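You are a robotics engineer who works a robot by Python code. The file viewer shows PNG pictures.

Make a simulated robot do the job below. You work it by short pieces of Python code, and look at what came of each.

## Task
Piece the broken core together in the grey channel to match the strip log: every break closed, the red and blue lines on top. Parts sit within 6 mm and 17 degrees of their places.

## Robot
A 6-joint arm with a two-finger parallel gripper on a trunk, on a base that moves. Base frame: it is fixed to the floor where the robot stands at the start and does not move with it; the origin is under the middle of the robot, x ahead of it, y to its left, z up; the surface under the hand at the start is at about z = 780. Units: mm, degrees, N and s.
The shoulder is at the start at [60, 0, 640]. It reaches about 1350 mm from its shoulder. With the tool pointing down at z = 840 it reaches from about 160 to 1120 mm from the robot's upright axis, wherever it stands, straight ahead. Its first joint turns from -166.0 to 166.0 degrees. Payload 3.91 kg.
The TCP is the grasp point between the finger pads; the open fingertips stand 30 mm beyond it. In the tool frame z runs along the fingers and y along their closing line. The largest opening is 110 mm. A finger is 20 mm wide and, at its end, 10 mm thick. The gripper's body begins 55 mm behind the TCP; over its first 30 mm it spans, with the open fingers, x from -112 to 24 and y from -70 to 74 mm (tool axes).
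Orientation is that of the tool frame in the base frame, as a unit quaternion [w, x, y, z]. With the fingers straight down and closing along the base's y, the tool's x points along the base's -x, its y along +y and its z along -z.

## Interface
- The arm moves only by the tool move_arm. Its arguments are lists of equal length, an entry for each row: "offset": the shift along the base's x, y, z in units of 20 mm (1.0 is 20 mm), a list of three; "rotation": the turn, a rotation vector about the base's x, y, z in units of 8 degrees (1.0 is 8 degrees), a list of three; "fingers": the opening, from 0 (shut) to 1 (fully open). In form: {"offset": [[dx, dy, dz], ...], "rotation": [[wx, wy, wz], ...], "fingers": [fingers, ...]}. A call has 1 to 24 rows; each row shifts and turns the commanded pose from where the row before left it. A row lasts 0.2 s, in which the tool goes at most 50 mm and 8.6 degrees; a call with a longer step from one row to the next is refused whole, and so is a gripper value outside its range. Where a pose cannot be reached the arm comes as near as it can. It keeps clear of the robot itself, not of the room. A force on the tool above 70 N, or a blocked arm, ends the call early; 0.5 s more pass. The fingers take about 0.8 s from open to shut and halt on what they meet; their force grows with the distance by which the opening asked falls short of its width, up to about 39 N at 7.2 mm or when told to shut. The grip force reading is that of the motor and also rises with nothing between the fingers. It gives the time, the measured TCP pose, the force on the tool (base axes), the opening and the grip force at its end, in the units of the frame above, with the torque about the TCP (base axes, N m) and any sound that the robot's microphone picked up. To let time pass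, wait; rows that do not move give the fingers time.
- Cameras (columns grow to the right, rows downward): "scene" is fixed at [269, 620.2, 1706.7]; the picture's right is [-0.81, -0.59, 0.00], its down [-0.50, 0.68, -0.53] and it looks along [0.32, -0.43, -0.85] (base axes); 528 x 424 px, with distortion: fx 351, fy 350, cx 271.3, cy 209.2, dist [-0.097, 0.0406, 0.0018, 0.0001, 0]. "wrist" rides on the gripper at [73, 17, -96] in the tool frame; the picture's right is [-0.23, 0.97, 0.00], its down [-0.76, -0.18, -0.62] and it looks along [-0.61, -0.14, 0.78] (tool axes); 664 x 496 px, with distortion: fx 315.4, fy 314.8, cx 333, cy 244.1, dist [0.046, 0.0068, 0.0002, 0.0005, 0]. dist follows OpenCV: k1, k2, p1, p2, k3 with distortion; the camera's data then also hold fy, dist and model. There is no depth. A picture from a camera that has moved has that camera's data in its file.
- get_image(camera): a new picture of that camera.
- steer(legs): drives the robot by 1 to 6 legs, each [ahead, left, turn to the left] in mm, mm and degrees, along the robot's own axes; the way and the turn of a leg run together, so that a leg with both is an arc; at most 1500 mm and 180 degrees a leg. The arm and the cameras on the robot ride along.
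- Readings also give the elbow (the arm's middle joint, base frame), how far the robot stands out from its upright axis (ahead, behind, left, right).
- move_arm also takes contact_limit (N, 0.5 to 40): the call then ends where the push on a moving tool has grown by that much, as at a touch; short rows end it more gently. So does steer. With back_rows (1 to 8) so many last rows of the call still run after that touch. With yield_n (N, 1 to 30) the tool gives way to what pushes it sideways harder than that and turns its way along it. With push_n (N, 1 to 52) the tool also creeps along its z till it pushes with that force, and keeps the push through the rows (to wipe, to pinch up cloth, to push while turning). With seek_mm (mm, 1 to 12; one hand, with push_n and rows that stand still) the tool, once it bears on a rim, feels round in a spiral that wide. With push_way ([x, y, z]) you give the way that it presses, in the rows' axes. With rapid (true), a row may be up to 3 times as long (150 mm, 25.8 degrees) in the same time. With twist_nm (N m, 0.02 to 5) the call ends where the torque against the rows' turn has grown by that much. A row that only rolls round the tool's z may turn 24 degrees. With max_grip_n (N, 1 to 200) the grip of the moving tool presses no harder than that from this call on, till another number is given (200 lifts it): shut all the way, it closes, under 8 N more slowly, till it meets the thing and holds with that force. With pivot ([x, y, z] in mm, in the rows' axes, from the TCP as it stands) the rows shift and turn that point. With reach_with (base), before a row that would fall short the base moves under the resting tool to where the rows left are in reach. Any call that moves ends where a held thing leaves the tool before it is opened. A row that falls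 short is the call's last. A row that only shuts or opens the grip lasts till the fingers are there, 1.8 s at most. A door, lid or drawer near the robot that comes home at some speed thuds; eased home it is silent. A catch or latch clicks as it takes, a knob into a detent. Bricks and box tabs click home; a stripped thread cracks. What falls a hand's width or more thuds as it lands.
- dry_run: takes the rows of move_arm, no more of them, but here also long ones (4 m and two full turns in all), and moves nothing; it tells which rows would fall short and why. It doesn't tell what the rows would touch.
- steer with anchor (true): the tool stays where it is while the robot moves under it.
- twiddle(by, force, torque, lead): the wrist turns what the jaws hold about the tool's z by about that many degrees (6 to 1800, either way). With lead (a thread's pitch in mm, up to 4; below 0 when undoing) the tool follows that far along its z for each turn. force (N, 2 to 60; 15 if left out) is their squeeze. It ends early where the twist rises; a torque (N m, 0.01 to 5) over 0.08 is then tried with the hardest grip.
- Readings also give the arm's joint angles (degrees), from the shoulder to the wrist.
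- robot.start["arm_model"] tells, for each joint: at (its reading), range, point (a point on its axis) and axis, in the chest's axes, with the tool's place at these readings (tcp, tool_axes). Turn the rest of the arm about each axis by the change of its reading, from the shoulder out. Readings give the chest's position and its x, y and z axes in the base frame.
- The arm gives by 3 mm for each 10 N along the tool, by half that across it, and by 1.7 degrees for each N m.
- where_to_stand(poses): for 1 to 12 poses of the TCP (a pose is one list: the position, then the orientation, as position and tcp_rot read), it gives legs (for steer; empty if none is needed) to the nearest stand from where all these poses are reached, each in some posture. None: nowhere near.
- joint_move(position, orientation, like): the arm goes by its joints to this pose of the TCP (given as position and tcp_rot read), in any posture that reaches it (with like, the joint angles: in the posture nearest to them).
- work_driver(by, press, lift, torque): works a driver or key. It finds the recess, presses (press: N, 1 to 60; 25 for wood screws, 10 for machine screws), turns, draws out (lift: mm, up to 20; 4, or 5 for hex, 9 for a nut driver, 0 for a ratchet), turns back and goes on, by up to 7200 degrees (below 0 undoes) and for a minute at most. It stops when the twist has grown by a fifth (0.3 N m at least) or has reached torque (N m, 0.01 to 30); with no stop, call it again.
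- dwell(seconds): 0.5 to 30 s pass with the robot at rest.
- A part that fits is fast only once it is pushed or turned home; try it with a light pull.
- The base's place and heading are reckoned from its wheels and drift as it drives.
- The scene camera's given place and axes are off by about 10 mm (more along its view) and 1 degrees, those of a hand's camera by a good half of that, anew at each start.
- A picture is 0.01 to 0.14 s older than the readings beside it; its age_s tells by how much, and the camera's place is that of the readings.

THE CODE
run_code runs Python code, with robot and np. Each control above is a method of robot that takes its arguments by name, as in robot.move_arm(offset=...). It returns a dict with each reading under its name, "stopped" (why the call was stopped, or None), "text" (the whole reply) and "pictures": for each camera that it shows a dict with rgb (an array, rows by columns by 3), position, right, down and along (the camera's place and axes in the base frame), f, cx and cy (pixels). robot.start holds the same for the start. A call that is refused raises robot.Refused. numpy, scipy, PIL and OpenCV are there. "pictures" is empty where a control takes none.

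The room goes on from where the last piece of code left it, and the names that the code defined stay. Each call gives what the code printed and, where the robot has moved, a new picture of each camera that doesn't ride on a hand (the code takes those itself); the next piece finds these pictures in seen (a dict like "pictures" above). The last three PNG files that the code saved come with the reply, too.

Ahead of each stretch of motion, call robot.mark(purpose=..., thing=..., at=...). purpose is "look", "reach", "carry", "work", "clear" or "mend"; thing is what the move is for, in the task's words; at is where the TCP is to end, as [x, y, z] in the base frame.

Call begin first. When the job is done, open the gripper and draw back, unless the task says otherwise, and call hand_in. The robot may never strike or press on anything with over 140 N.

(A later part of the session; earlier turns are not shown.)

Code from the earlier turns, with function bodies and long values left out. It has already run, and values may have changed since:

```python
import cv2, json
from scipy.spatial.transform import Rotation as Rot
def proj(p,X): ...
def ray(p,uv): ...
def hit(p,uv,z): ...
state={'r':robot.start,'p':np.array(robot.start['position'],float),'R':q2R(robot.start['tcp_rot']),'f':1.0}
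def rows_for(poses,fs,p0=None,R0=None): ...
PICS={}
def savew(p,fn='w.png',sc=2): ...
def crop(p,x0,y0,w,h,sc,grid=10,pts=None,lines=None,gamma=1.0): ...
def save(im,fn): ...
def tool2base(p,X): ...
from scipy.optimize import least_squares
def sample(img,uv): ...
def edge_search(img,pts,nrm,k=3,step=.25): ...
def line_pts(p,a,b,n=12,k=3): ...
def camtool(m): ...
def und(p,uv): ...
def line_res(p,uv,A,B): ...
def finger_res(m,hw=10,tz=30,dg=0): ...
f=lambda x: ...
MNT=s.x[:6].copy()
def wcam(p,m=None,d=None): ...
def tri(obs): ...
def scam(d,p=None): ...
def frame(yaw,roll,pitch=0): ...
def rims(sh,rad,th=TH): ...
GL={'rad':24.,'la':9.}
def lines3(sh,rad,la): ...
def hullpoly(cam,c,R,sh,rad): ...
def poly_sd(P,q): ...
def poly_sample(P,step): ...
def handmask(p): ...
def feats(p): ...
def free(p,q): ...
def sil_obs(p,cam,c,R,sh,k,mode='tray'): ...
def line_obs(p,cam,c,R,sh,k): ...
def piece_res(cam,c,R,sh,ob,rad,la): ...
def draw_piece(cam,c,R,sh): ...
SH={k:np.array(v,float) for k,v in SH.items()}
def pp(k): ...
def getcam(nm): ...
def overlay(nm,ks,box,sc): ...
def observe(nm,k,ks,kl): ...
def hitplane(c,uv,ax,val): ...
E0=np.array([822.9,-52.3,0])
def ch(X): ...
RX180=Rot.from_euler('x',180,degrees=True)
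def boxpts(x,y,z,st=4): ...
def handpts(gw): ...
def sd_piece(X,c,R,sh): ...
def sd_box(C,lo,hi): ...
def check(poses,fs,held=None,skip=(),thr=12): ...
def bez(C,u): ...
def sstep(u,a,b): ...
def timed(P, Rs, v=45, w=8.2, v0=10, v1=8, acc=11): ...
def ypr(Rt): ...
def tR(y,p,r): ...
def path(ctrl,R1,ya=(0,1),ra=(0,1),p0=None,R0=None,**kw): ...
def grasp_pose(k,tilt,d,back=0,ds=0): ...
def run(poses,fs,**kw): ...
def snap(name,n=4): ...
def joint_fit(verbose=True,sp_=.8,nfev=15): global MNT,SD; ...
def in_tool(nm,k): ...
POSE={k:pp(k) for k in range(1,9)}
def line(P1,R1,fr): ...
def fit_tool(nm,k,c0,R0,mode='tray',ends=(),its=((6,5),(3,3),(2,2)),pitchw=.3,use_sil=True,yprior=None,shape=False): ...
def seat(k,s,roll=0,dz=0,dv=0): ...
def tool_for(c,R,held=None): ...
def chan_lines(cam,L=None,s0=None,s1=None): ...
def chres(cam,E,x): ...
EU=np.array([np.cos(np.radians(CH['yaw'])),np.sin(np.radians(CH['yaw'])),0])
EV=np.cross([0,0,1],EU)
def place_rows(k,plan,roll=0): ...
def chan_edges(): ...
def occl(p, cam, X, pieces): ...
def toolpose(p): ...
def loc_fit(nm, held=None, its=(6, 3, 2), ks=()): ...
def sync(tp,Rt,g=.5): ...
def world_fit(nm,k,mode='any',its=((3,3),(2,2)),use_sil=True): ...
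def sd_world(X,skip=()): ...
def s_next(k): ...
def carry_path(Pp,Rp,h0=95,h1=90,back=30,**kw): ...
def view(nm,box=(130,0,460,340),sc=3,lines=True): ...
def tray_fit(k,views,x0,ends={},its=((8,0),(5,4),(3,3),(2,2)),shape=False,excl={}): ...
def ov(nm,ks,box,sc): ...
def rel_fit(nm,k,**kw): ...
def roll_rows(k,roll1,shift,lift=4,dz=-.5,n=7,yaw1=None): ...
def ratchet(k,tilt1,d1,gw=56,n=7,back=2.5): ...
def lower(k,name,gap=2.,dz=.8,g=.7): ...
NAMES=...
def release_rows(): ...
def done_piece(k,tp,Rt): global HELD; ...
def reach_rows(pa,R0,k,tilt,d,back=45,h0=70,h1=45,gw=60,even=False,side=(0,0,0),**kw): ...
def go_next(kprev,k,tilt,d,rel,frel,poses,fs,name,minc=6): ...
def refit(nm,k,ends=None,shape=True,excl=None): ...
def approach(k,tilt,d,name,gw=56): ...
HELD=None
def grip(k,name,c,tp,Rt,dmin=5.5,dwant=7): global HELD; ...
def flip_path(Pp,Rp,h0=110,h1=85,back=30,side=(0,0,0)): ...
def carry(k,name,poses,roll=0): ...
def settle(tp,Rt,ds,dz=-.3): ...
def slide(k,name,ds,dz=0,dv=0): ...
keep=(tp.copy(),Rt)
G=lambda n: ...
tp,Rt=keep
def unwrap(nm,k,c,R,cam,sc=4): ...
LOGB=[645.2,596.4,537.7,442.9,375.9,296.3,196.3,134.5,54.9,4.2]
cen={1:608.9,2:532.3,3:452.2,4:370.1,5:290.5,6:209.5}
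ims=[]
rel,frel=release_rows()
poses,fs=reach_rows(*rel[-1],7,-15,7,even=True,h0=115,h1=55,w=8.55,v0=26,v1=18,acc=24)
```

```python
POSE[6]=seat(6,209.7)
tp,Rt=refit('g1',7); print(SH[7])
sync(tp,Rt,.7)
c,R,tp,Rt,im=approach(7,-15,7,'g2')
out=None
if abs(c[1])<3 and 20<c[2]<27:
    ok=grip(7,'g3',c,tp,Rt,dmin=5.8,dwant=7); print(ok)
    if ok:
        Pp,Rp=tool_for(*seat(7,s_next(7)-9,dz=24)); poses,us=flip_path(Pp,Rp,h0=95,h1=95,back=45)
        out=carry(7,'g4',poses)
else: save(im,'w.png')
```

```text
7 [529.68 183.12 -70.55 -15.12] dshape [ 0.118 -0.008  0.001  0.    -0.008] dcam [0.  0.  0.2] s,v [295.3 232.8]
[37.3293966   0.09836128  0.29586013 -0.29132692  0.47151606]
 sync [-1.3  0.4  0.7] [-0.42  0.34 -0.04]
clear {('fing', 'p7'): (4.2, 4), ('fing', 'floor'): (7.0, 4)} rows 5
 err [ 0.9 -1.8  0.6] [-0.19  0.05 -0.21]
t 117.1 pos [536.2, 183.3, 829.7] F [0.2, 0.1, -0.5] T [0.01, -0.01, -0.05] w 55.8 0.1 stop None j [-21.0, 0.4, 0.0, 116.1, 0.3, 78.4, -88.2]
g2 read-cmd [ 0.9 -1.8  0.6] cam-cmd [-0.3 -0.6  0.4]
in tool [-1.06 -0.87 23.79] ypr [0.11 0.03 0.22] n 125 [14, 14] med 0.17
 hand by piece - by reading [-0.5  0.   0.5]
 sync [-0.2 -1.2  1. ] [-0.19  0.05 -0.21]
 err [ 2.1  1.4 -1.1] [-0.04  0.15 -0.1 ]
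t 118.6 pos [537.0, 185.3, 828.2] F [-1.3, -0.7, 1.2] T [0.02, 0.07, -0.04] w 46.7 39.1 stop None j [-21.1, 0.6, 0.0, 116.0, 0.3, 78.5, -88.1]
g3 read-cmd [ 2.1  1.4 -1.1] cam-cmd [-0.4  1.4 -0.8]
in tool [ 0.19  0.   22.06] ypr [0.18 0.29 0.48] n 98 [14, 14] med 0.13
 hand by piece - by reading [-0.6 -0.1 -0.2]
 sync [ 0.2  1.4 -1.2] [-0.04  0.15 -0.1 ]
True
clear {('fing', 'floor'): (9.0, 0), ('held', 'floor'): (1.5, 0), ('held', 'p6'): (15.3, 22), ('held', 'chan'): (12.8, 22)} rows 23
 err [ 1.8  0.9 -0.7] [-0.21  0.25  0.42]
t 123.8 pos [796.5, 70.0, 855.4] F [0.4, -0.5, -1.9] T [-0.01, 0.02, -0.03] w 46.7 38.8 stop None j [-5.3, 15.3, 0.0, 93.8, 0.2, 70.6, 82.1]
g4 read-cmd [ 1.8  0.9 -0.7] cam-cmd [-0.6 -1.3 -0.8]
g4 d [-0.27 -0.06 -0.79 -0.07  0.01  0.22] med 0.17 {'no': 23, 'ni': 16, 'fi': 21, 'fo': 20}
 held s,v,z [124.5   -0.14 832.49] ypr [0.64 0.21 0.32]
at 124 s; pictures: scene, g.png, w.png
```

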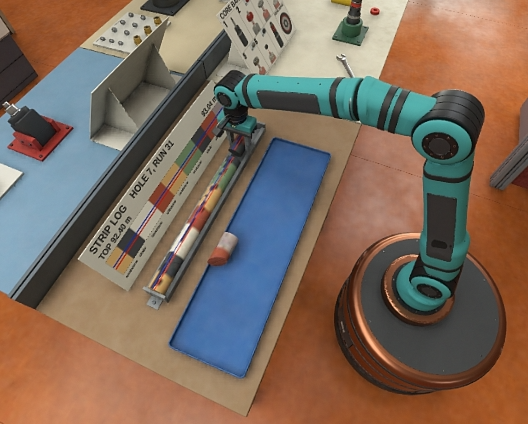

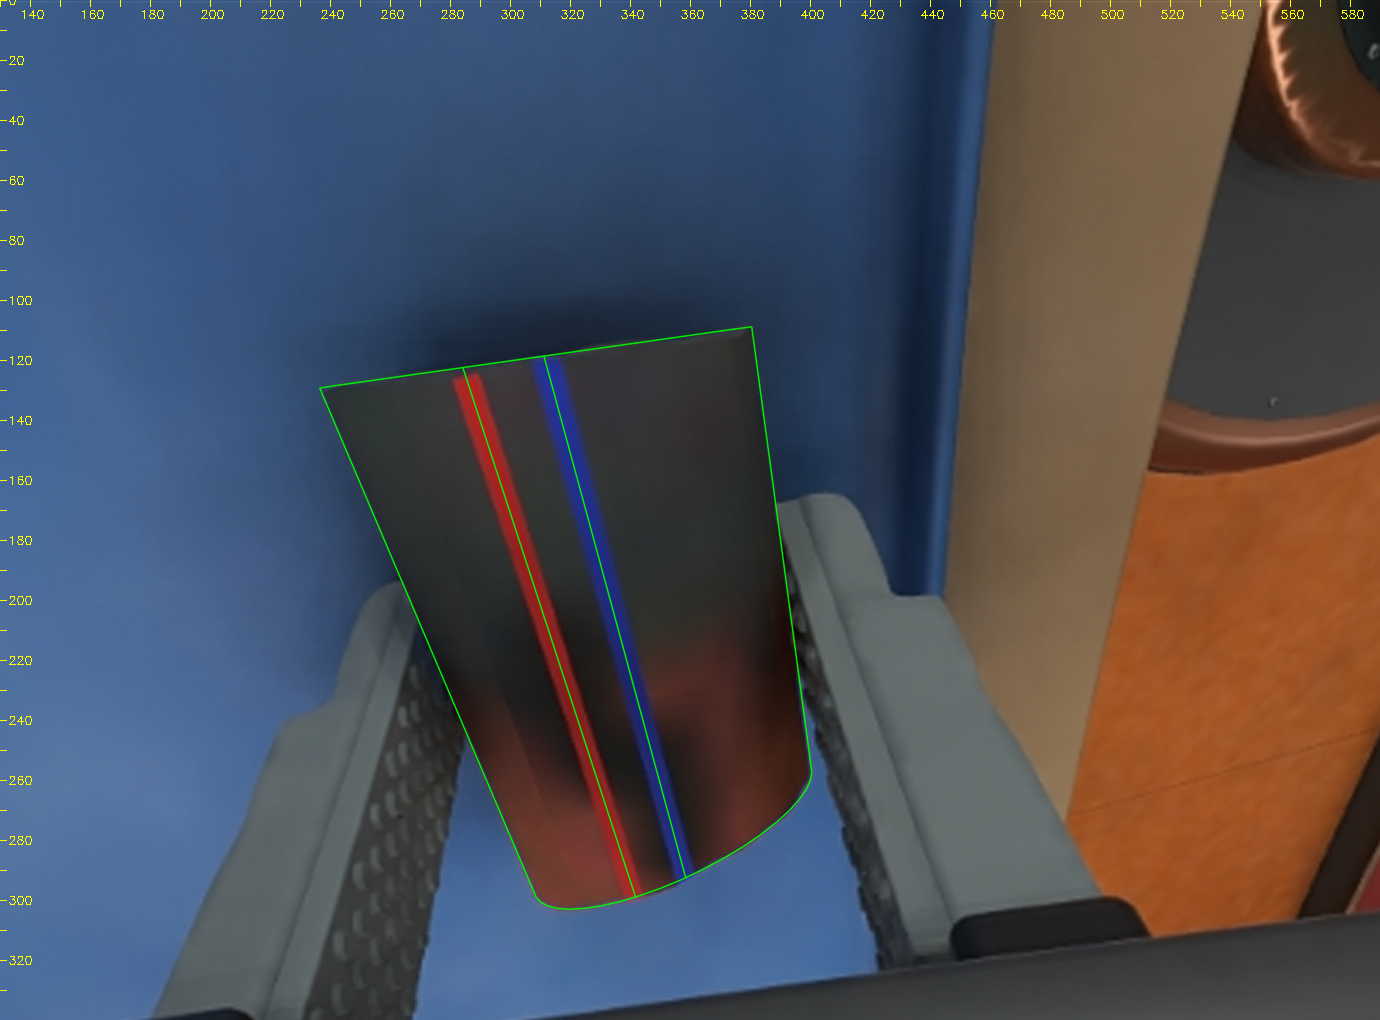

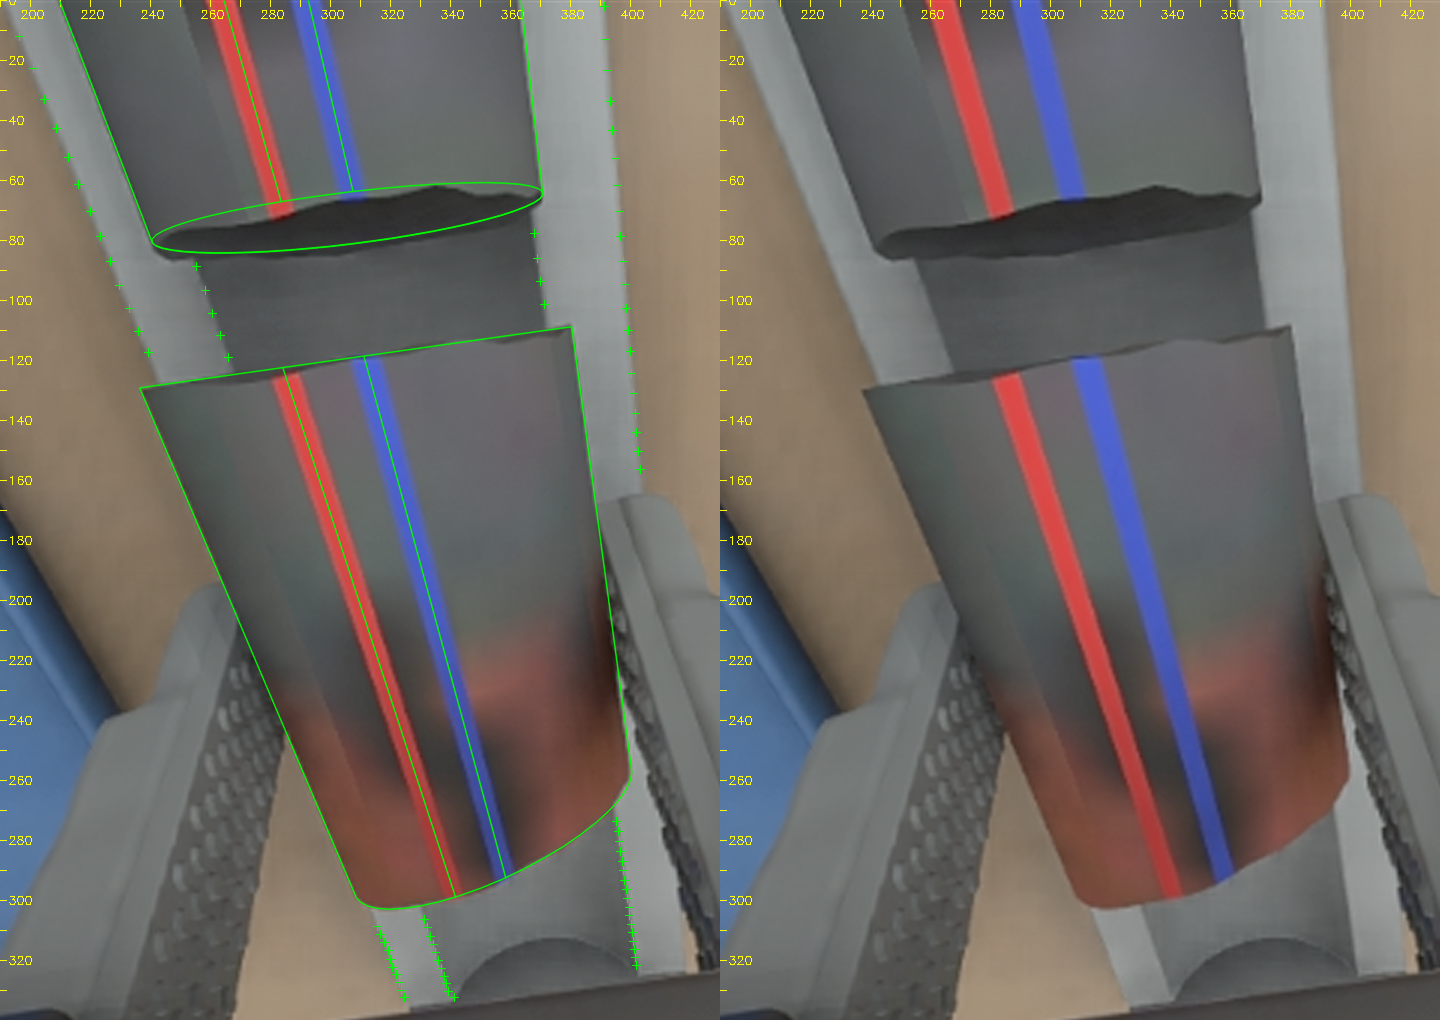

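```python
tp,Rt=out
tp,Rt=lower(7,'g5',gap=1.4,dz=.3)
```

```text
sync [ 0.3 -0.2 -1.5] [-0.27  0.26  0.64]
clear {('held', 'chan'): (0.4, 5), ('held', 'p6'): (1.3, 5), ('fing', 'chan'): (1.1, 5), ('held', 'floor'): (3.2, 5)} rows 6
 err [1.4 0.5 0.8] [ 0.31 -0.01 -0.15]
t 125.6 pos [794.4, 77.0, 833.2] F [0.4, 0.2, -3.3] T [-0.02, 0.02, -0.01] w 46.7 39.0 stop None j [-5.9, 15.7, 0.0, 95.6, 0.6, 68.0, 83.0]
g5 read-cmd [1.4 0.5 0.8] cam-cmd [-0.7  1.3  1.6]
g5 d [-0.09 -0.02 -0.4  -0.22 -0.    0.18] med 0.19 {'no': 40, 'ni': 9, 'fi': 15, 'fo': 17}
 held s,v,z [133.32  -0.46 811.14] ypr [ 0.03 -0.09 -0.03]
 shut at s 133.9
at 126 s; pictures: scene, w.png
```

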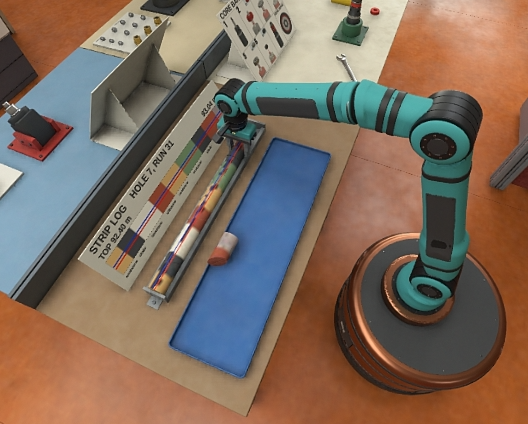

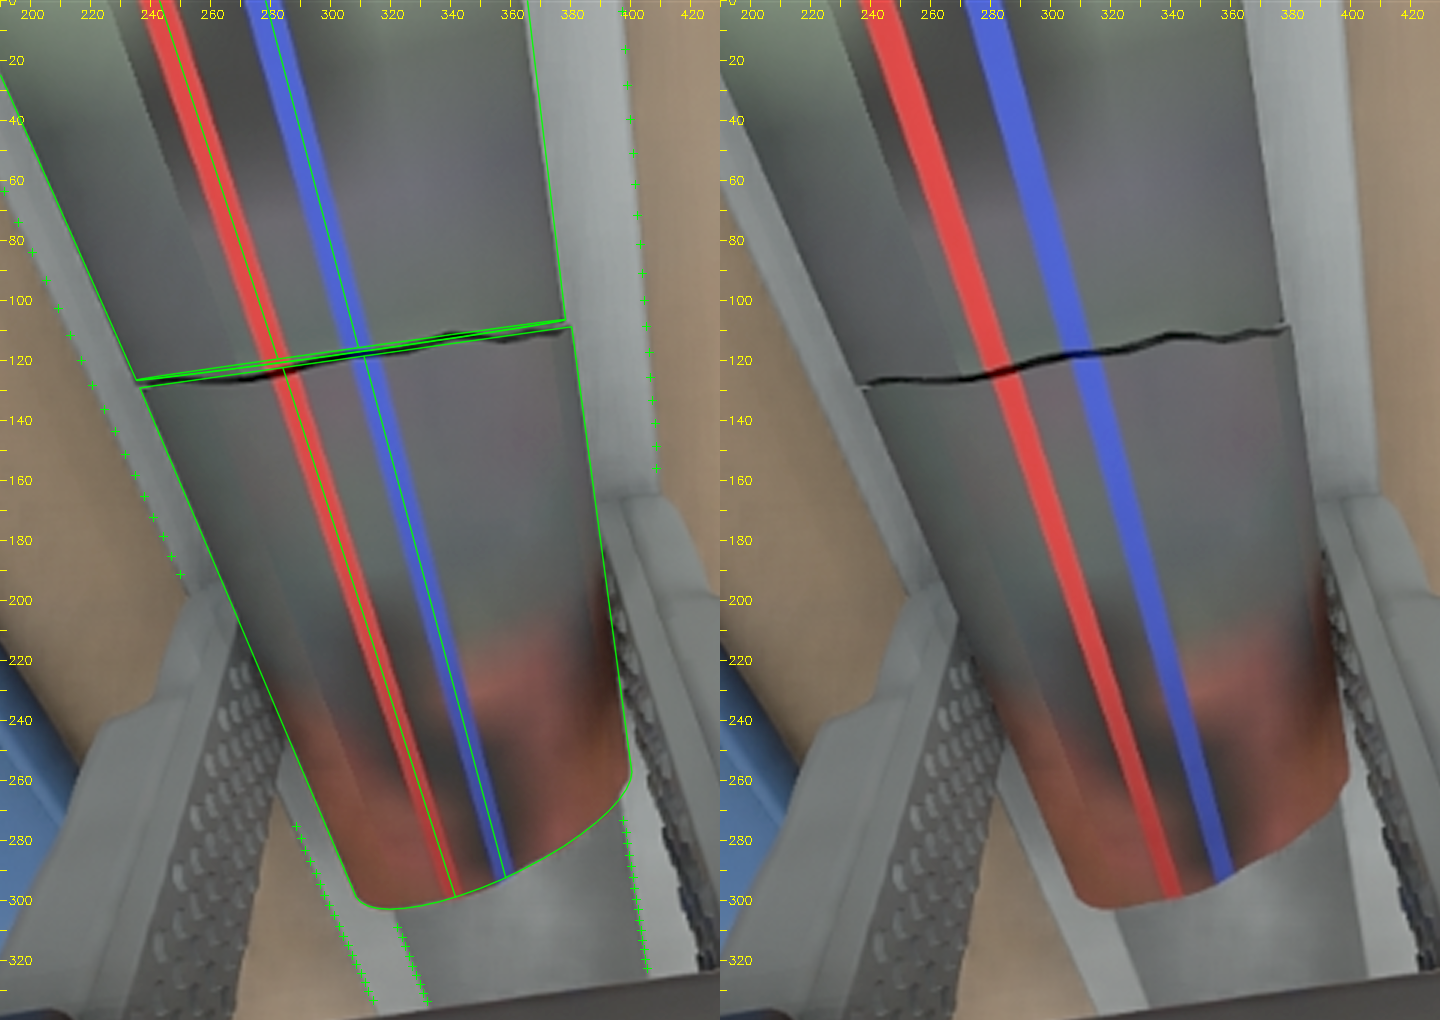

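```python
tp,Rt=slide(7,'g6',1.0,dz=-1.1,dv=.3)
c8,R8=POSE[8]; e8=R8.apply([1,0,0]); far=-np.cross([0,0,1],e8)
import matplotlib; matplotlib.use('Agg'); import matplotlib.pyplot as plt
plt.figure(figsize=(9,7)); 
for nm in('a2','a3','b1','b2','b3','b9','b6','c1','c2','c4','f1','f3','b12','a6'):
    p=PICS[nm]; cam=wcam(p,d=None if nm=='c1' else p.get('d')); ft=feats(p)
    S=np.arange(40,740,6.); X=E0+S[:,None]*EU+(72+.025*S)[:,None]*EV+[0,0,790]
    dep=(X-cam['position'])@cam['along']; rr=np.linalg.norm(X-cam['position'],axis=1); X=X[(dep>50)&(dep>.6*rr)&(rr<330)]
    q=proj(cam,X); n=proj(cam,X+EV)-q; tq=proj(cam,X+EU)-q; nn=np.c_[-tq[:,1],tq[:,0]]; nn*=np.sign((nn*n).sum(1))[:,None]; nn/=np.linalg.norm(nn,axis=1)[:,None]
    t=np.arange(-22,22,.25); pr=sample(ft['bl'],q[:,None]+t[None,:,None]*nn[:,None]); g=pr[:,8:]-pr[:,:-8]; i=g.argmax(1); q1=q+t[4:-4][i][:,None]*nn
    ok=free(p,q1)&(g.max(1)>35)&(pr[np.arange(len(i)),i]<-8)
    if ok.sum()<6: continue
    d=ray(cam,q1[ok]); w=np.ones(len(d))
    for it in range(15):
        nrm=np.linalg.svd(d*w[:,None])[2][-1]; w=1/np.sqrt(1+((d@nrm)*315/.5)**2)**1.5
    # trace of this plane in the cross-section through piece 8
    zz=np.array([775,805.]); lat=-((c8-cam['position'])@nrm+(zz-c8[2])*nrm[2])/(far@nrm)
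    plt.plot(lat,zz-c8[2],label=nm+' %d'%(w>.5).sum())
th=np.linspace(0,6.3,100); plt.plot(23.8*np.sin(th),23.8*np.cos(th),'k'); plt.axhline(-23.6,c='k'); plt.axis('equal'); plt.xlim(10,45); plt.ylim(-30,-3); plt.grid(); plt.legend(); plt.savefig('rim.png',dpi=100)
```

```text
sync [0.3 0.9 0.8] [ 0.09 -0.01  0.03]
 err [ 1.4 -1.   1. ] [ 0.06 -0.02 -0.18]
t 126.3 pos [794.1, 77.2, 833.1] F [1.1, 0.2, -1.8] T [-0.02, 0.0, 0.04] w 46.7 39.5 stop None j [-5.9, 15.7, 0.0, 95.7, 0.5, 68.0, 83.0]
g6 read-cmd [ 1.4 -1.   1. ] cam-cmd [-0.8 -0.5  1.8]
g6 d [-0.1  -0.02 -0.49 -0.14  0.01  0.23] med 0.18 {'no': 40, 'ni': 9, 'fi': 15, 'fo': 17}
 held s,v,z [133.47  -0.15 810.96] ypr [ 0.08 -0.01 -0.03]
Traceback (most recent call last):
  File "code71", line 4, in <module>
    import matplotlib; matplotlib.use('Agg'); import matplotlib.pyplot as plt
    ^^^^^^^^^^^^^^^^^
ModuleNotFoundError: No module named 'matplotlib'
at 126 s; pictures: scene, w.png
```

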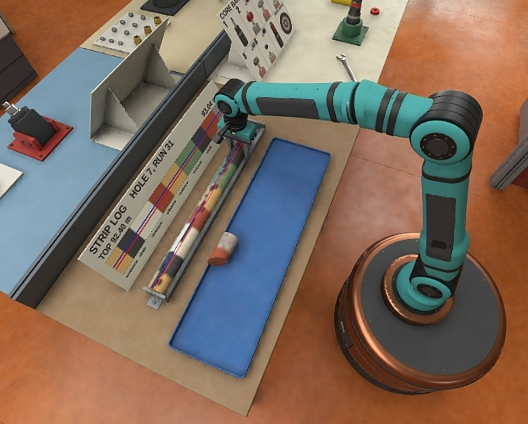

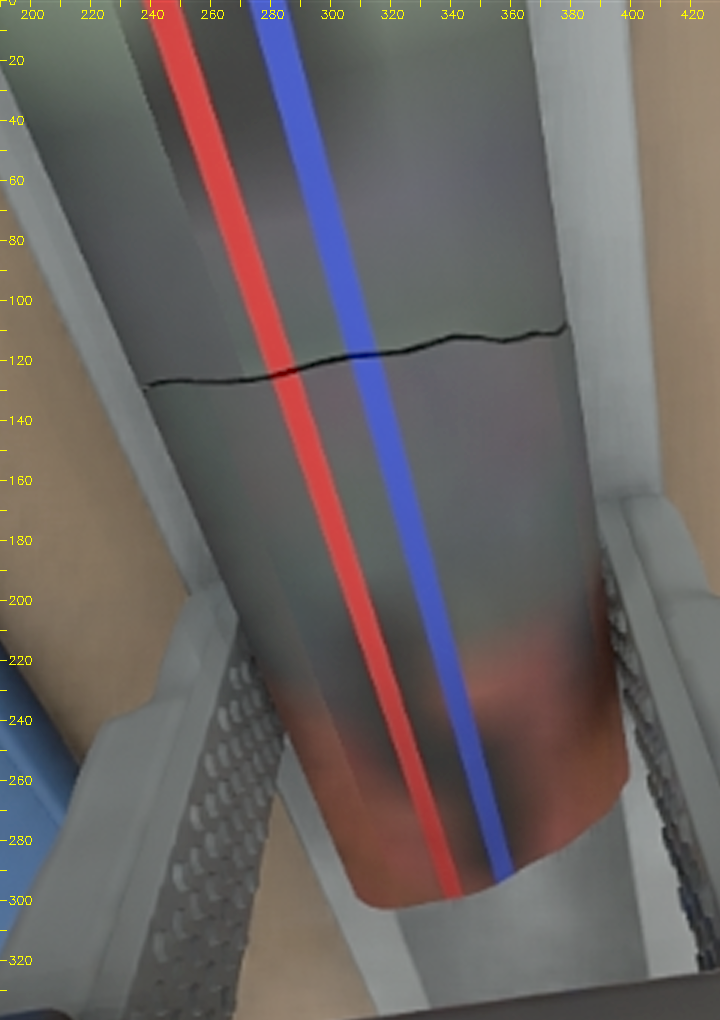

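```python
im=np.full((800,1000,3),255,np.uint8); T=lambda l,z:(int((l-5)*25),int((-z-0)*25))
for l in range(5,46,5): cv2.line(im,T(l,0),T(l,-32),(220,220,220),1); cv2.putText(im,str(l),T(l,-1),0,.5,(0,0,0),1)
for z in range(0,-33,-5): cv2.line(im,T(5,z),T(45,z),(220,220,220),1); cv2.putText(im,str(z),T(5,z),0,.5,(0,0,0),1)
cv2.circle(im,T(0,0),int(23.8*25),(0,0,0),1); cv2.line(im,T(5,-23.6),T(45,-23.6),(0,0,0),1)
for j,nm in enumerate(('a2','a3','b1','b2','b3','b9','b6','c1','c2','c3','c4','f1','f3','b12','a6','c6','d4')):
    p=PICS[nm]; cam=wcam(p,d=None if nm=='c1' else p.get('d')); ft=feats(p)
    S=np.arange(40,740,6.); X=E0+S[:,None]*EU+(72+.025*S)[:,None]*EV+[0,0,790]
    dep=(X-cam['position'])@cam['along']; rr=np.linalg.norm(X-cam['position'],axis=1); X=X[(dep>50)&(dep>.6*rr)&(rr<330)]
    q=proj(cam,X); n=proj(cam,X+EV)-q; tq=proj(cam,X+EU)-q; nn=np.c_[-tq[:,1],tq[:,0]]; nn*=np.sign((nn*n).sum(1))[:,None]; nn/=np.linalg.norm(nn,axis=1)[:,None]
    t=np.arange(-22,22,.25); pr=sample(ft['bl'],q[:,None]+t[None,:,None]*nn[:,None]); g=pr[:,8:]-pr[:,:-8]; i=g.argmax(1); q1=q+t[4:-4][i][:,None]*nn
    ok=free(p,q1)&(g.max(1)>35)&(pr[np.arange(len(i)),i]<-8)
    if ok.sum()<6: continue
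    d=ray(cam,q1[ok]); w=np.ones(len(d))
    for it in range(15):
        nrm=np.linalg.svd(d*w[:,None])[2][-1]; w=1/np.sqrt(1+((d@nrm)*315/.5)**2)**1.5
    zz=np.array([775,805.]); lat=-((c8-cam['position'])@nrm+(zz-c8[2])*nrm[2])/(far@nrm)
    col=tuple(int(v) for v in np.random.RandomState(j).randint(0,200,3))
    if np.abs(lat).max()<200: cv2.line(im,T(lat[0],zz[0]-c8[2]),T(lat[1],zz[1]-c8[2]),col,1,cv2.LINE_AA); a=.55+.025*j; cv2.putText(im,nm,T(lat[0]+(lat[1]-lat[0])*a,zz[0]+30*a-c8[2]),0,.5,col,1)
    print(nm,(w>.5).sum(),np.round(lat,1))
save(im,'rim.png'); save(crop(PICS['b9'],440,120,200,200,5,gamma=.6),'w.png')
```

```text
a2 28 [50.2 17.7]
a3 19 [51.9 15. ]
b1 4 [58.1 11.3]
b2 9 [77.1 21.7]
b3 9 [53.   4.3]
b9 16 [53.8 14.2]
b6 19 [30.8 25.6]
c1 20 [30.9 27.4]
c2 14 [32.9 23.8]
c3 2 [75.9 40.4]
c4 16 [36.4 23. ]
f1 14 [43.3 21.2]
f3 11 [48.  22.4]
b12 19 [23.5 41.4]
a6 20 [24.2 39.3]
c6 20 [23.4 42.8]
d4 19 [24.  41.7]
at 126 s; pictures: rim.png, w.png
```

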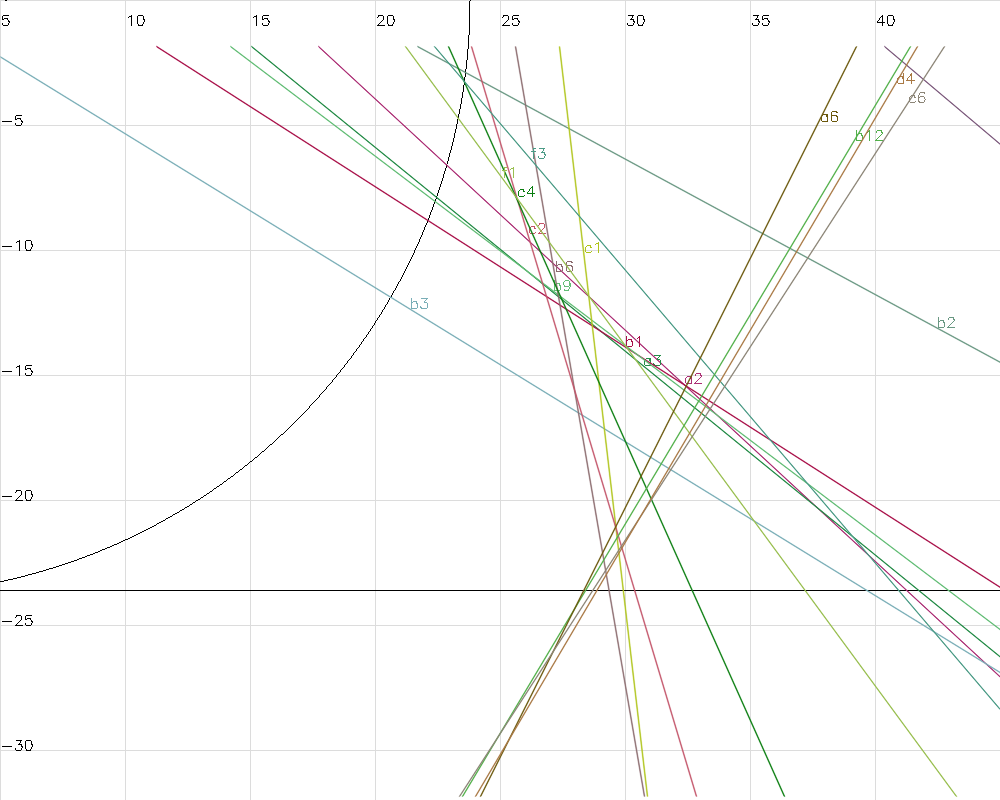

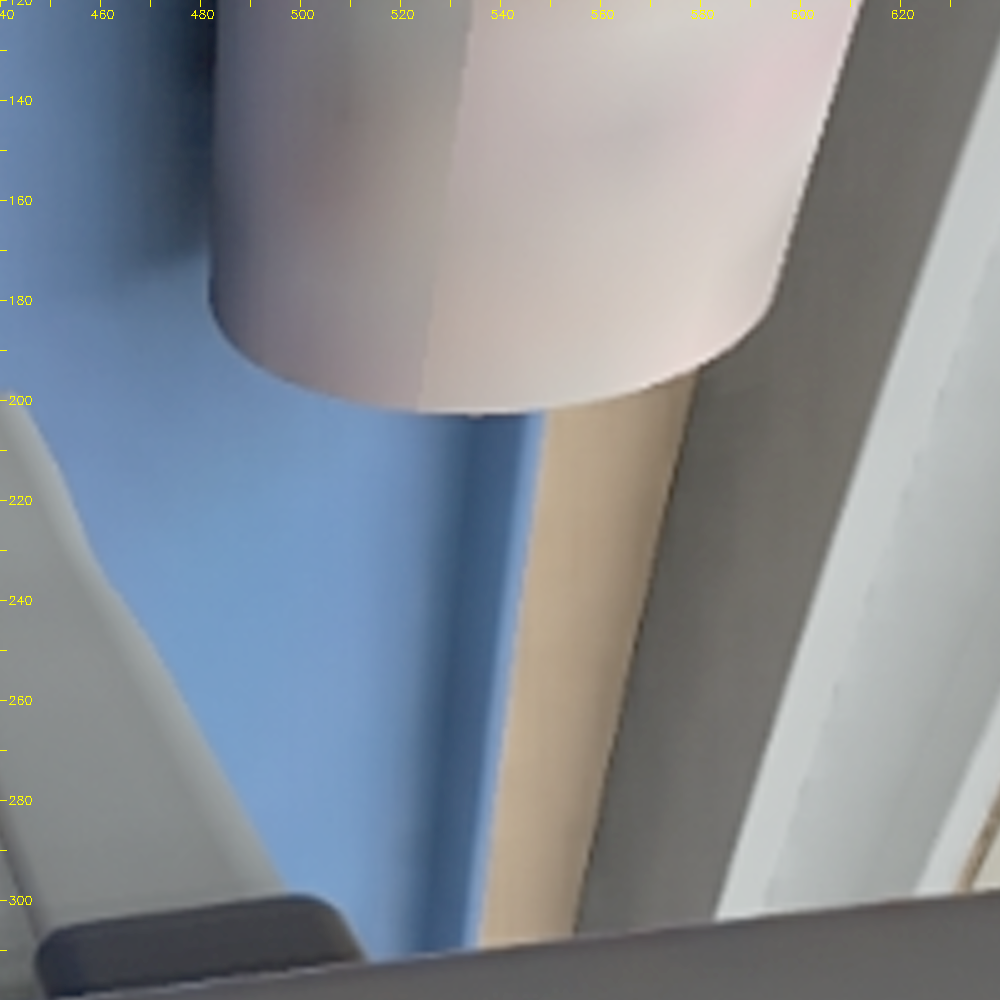

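```python
sync(tp,Rt,1.); P1=tp+EU*.9
r=run([(P1,Rt)]*2,0)
done_piece(7,tp+EU*.5,Rt)
_sdw=sd_world
def sd_world(X,skip=()):
    out=_sdw(X,skip); Q=np.c_[(X-c8)@e8,(X-c8)@far,X[:,2]-c8[2]]
    out['trayrim']=np.minimum(out['trayrim'],sd_box(Q,[-200,23,-50],[200,27.3,-11.4])); return out
rel,frel=release_rows()
poses,fs=reach_rows(*rel[-1],8,11,5.6,h0=85,h1=55,v0=18,v1=8,v=45,acc=11)
print(len(poses),robot.dry_run(**rows_for(poses[:24],fs[:24],*rel[-1]))['text'])
state['from']=poses[-1]+(.55,); check([grasp_pose(8,11,5.6,back=b) for b in(30,20,10,0)],55/110); del state['from']
if go_next(7,8,11,5.6,rel,frel,poses,fs,'h1'):
    loc_fit('h1r'); c,R,im=world_fit('h1r',7)
    save(ov('h1',[8],(0,0,664,400),2),'w.png'); save(view('h1r',(190,0,240,340),lines=False),'w2.png')
```

```text
sync [ 0.2 -0.8  0.9] [-0.08 -0.01  0.06]
 err [ 0.8 -0.3  0.5] [-0.04  0.14 -0.15]
t 126.8 pos [793.5, 78.0, 833.5] F [0.9, -4.2, 0.3] T [-0.17, 0.06, 0.12] w 46.7 39.7 stop None j [-6.1, 15.7, 0.0, 95.6, 0.2, 68.1, 83.1]
11 every row is in reach
clear {('fing', 'p8'): (3.7, 3), ('fing', 'trayrim'): (0.7, 3), ('fing', 'floor'): (10.9, 3)} rows 4
clear {('fing', 'p7'): (9.1, 0)} rows 11
 err [ 1.4 -0.2 -0. ] [-0.02 -0.02 -0.15]
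t 129.0 pos [794.0, 78.0, 851.0] F [-0.2, -0.1, 1.3] T [0.02, 0.0, 0.01] w 55.9 0.1 stop None j [-6.0, 15.2, 0.0, 94.5, 0.4, 69.4, 83.0]
h1r read-cmd [ 1.4 -0.2 -0. ] cam-cmd [-0.3  0.5 -1. ]
 err [-2.7  0.4 -2.4] [ 0.04 -0.32 -0.12]
t 132.3 pos [618.0, 380.5, 872.6] F [0.8, 0.1, 0.6] T [0.03, 0.0, 0.01] w 59.7 0.1 stop None j [-33.1, 12.5, 0.0, 96.2, 4.0, 81.1, 111.2]
h1 read-cmd [-2.7  0.4 -2.4] cam-cmd [-3.5  1.1 -2.5]
h1r d [-0.23 -0.05 -1.35 -0.05  0.02  0.24] med 0.14 {'no': 53, 'ni': 19, 'fi': 24, 'fo': 39}
in tool [-0.41 -0.39 38.76] ypr [0.04 0.48 0.56] n 123 [14, 14] med 0.11
 piece 7 s,v,z [133.73  -0.08 810.39] ypr [0.04 0.26 0.07]
at 132 s; pictures: scene, w.png, w2.png
```

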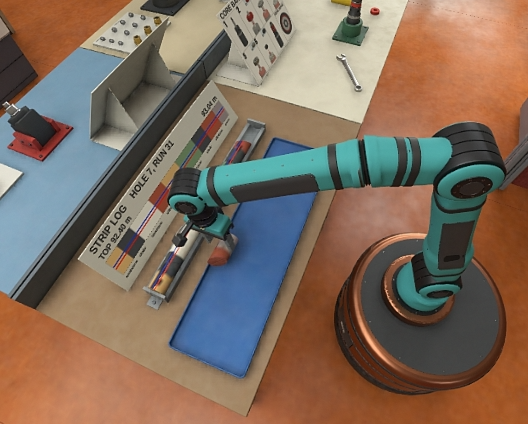

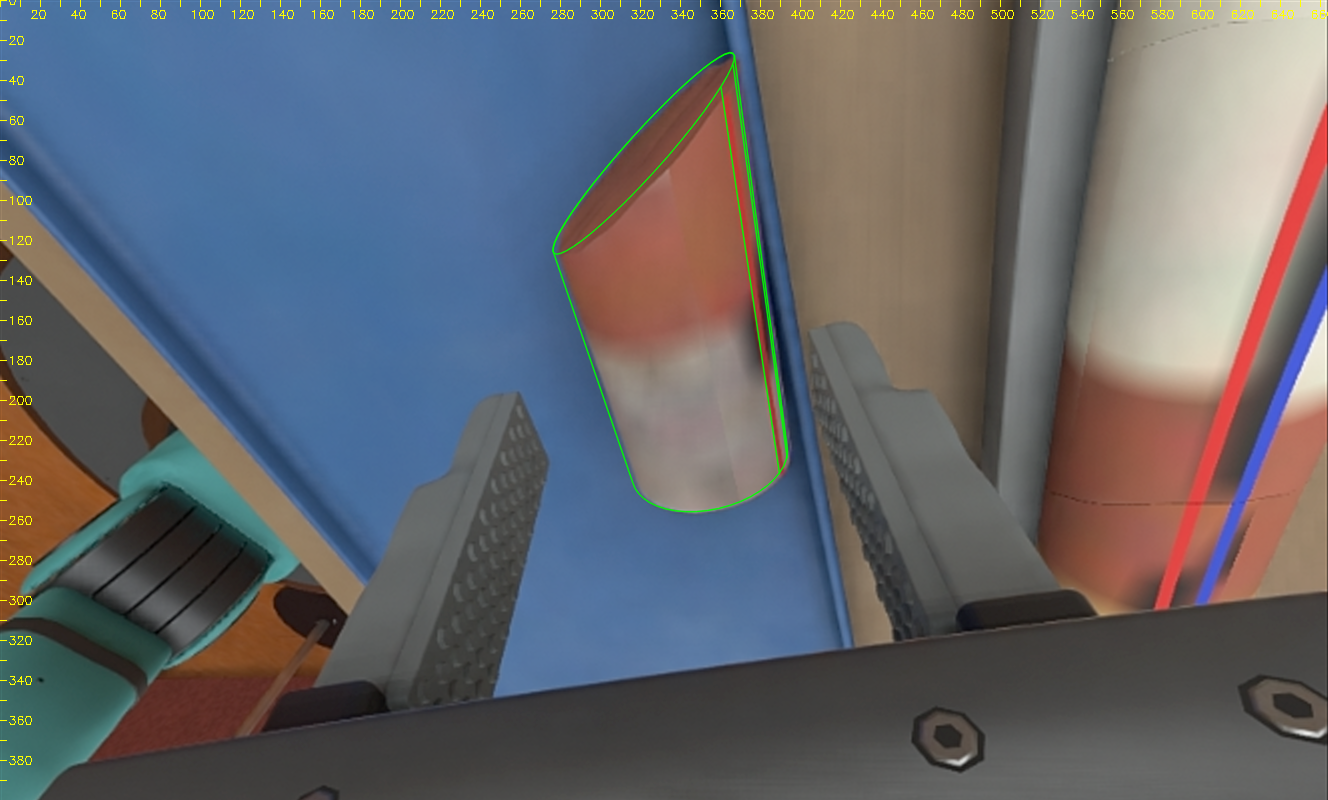

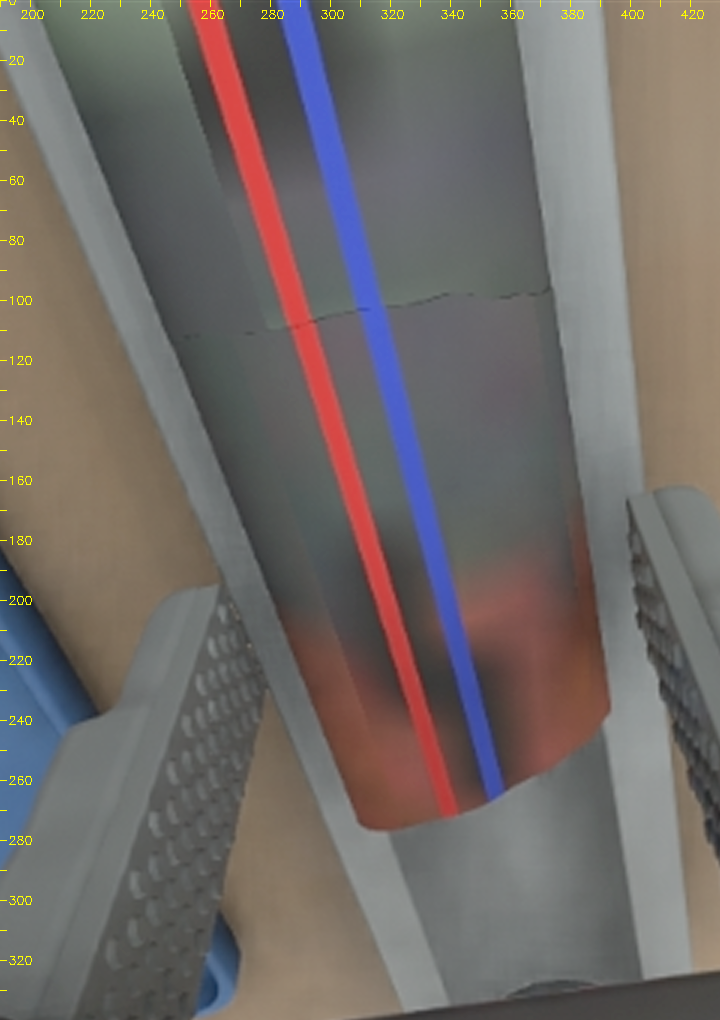

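```python
POSE[7]=seat(7,133.7)
tp,Rt=refit('h1',8); print(SH[8])
sync(tp,Rt,.7)
robot.mark(purpose='mend',thing=NAMES[8]+', rolled against the tray rim',at=grasp_pose(8,11,5.6)[0].round(1).tolist())
c,R,tp,Rt,im=approach(8,11,4.3,'h2',gw=55); save(im,'w.png')
```

```text
8 [606.91 373.56 100.57  81.6 ] dshape [ 1.846  0.037  0.025  0.002 -0.041] dcam [-0.   0.   5.8] s,v [463.5 114.7]
[43.50816912 -0.2514259   0.50080134  0.00388622 -0.04014154]
 sync [-3.1  0.8  3.4] [ 0.04 -0.32 -0.12]
clear {('fing', 'p8'): (3.6, 3), ('fing', 'trayrim'): (1.4, 4)} rows 5
 err [ 2.7 -2.9 -1.8] [ 0.06 -0.24  0.02]
t 133.8 pos [614.4, 371.6, 830.3] F [0.8, 1.3, 6.9] T [0.06, -0.18, 0.08] w 54.9 0.1 stop None j [-32.7, 13.0, 0.0, 100.0, 4.2, 76.8, 110.8]
h2 read-cmd [ 2.7 -2.9 -1.8] cam-cmd [ 2.7 -2.1 -1.8]
in tool [ 2.51 -1.25 28.41] ypr [ 0.14 -0.94 69.84] n 138 [13, 0] med 0.24
 hand by piece - by reading [-0.6  0.3  4.2]
at 134 s; pictures: scene, w.png
```

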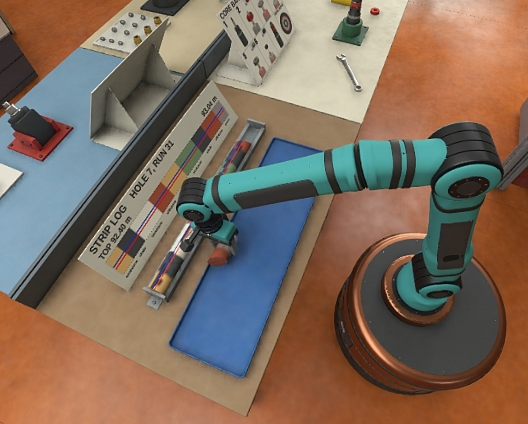

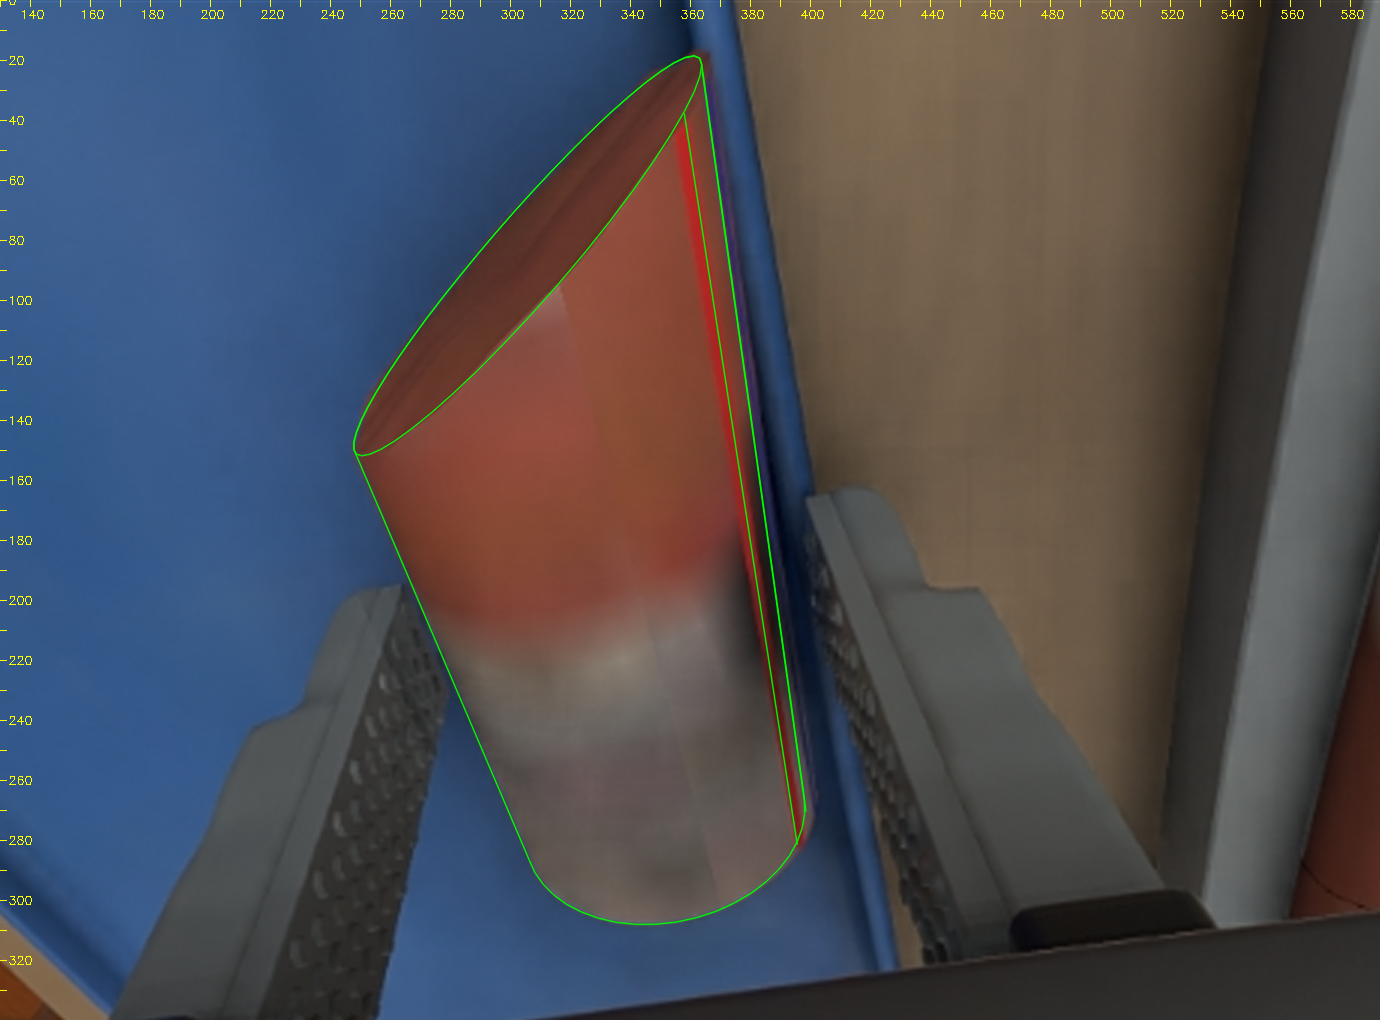

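```python
SH[8]=np.array([41.66,-.29,.48,0,0]); POSE[8]=(c8,R8)
p=PICS['h2']; tp,Rt=toolpose(p)
c,R,im=fit_tool('h2',8,Rt.inv().apply(c8-tp),Rt.inv()*R8,mode='any',its=((4,3),(2,2),(1.5,2)),ends=[(0,0,(356.5,42)),(0,1,(396,281.5))])
print('predicted',Rt.inv().apply(c8-tp)); save(im,'w.png'); save(crop(p,340,10,90,300,4,gamma=.6),'w2.png')
```

```text
in tool [ 4.42 -0.43 25.05] ypr [ 1.1  -0.93 66.15] n 121 [14, 0] med 0.5
predicted [ 6.63122768 -1.05266132 24.08112833]
at 134 s; pictures: w.png, w2.png
```

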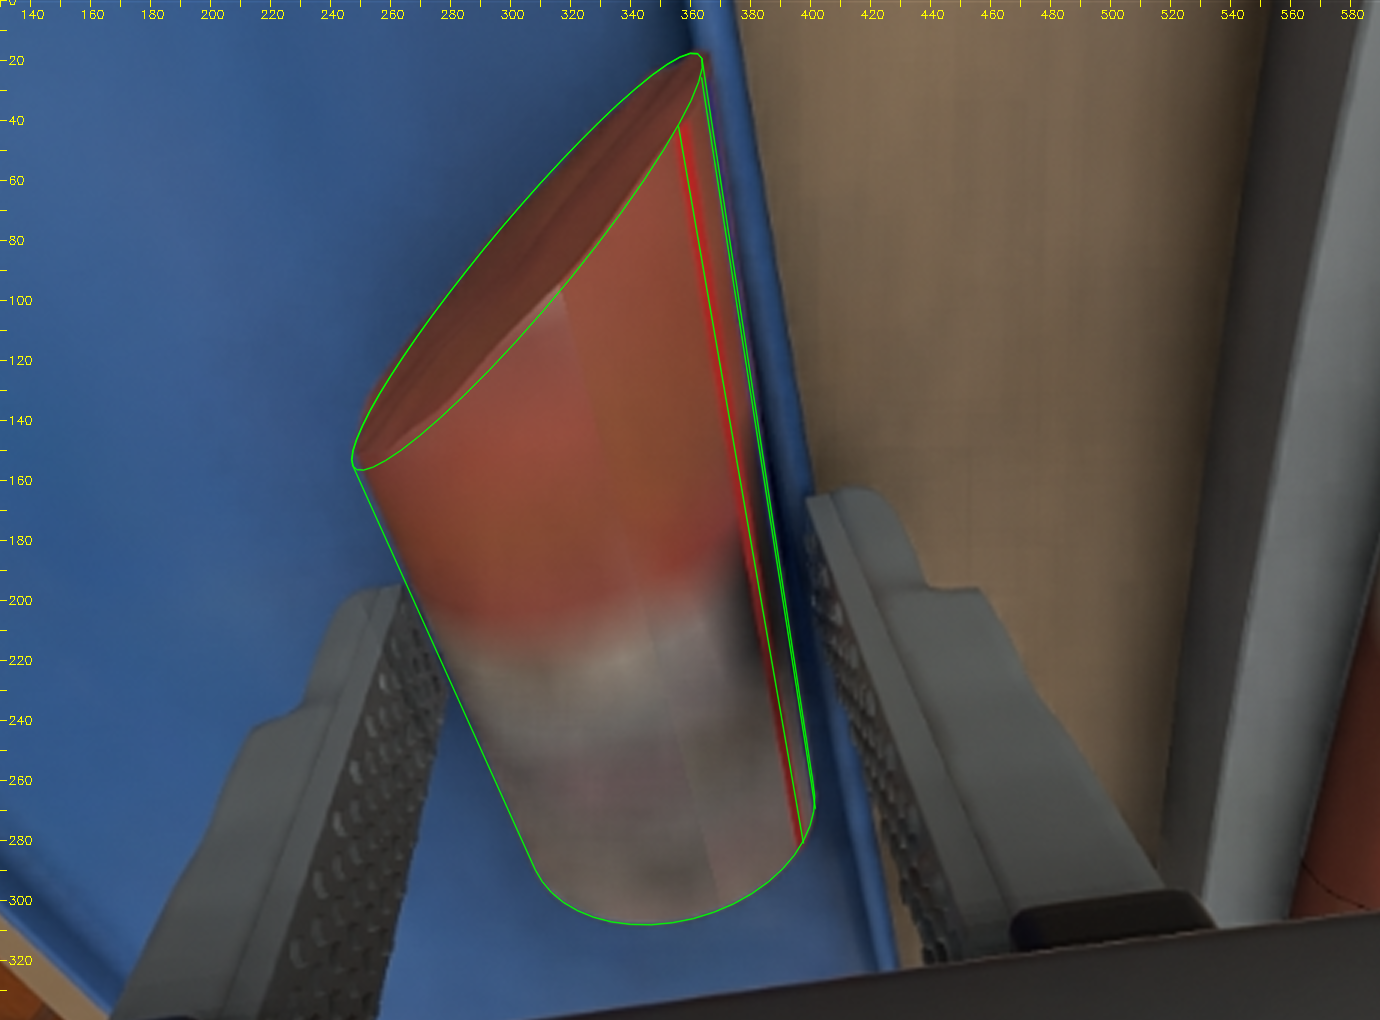

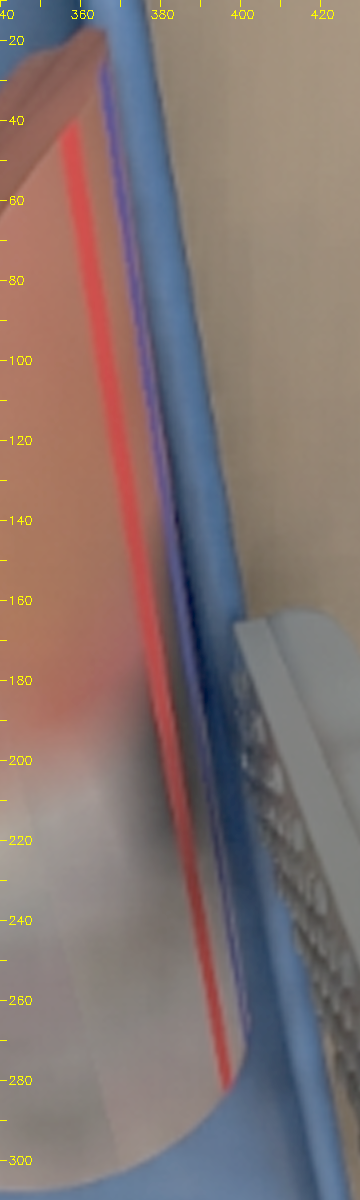

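```python
cam=camtool(MNT); c0,R0=c.copy(),R; x=np.zeros(9); sh=SH[8].copy()
for it in range(3):
    cc,RR=c0+x[:3],R0*Rot.from_rotvec(x[3:6],degrees=True); sh=SH[8]+np.r_[x[6:9],0,0]
    q=sil_obs(p,cam,cc,RR,sh,4); q=q[q[:,0]<356+(q[:,1]-20)*.145]
    q=np.vstack([q,np.repeat([(367.3,25),(372.5,62),(377.8,100),(383.3,138),(398,240),(401.6,265)],6,0)])
    ob=dict(sil=q,lines=[line_obs(p,cam,cc,RR,sh,2)[0],np.array([(365.7,30),(375.6,100),(381.6,140),(390.7,200),(398,250)])],ends=[(0,0,(357,41.5)),(0,1,(396,281.5))])
    x=least_squares(lambda x:np.r_[piece_res(cam,c0+x[:3],R0*Rot.from_rotvec(x[3:6],degrees=True),SH[8]+np.r_[x[6:9],0,0],ob,GL['rad'],GL['la']),x[6:]/[1,.03,.03],(x[4]-.5)/.5],x,loss='soft_l1',x_scale='jac').x
c,R=c0+x[:3],R0*Rot.from_rotvec(x[3:6],degrees=True); SH[8]=SH[8]+np.r_[x[6:9],0,0]
print(np.round(c,2),np.round((RX180*R).as_euler('ZYX',degrees=True),2),SH[8]); print(tp+Rt.apply(c),(Rt*R).as_euler('ZYX',degrees=True))
save(crop(p,130,0,460,340,3,lines=draw_piece(cam,c,R,SH[8])),'w.png'); print(tp-state['p'])
```

```text
[ 4.88 -0.1  25.35] [ 0.68  0.   64.29] [41.87429866 -0.29818478  0.45009736  0.          0.        ]
[608.74810506 375.92078617 805.43109601] [101.26058965  -0.14141512  75.04465892]
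[ 2.66685915 -2.45743405 -1.76840512]
at 134 s; pictures: w.png
```

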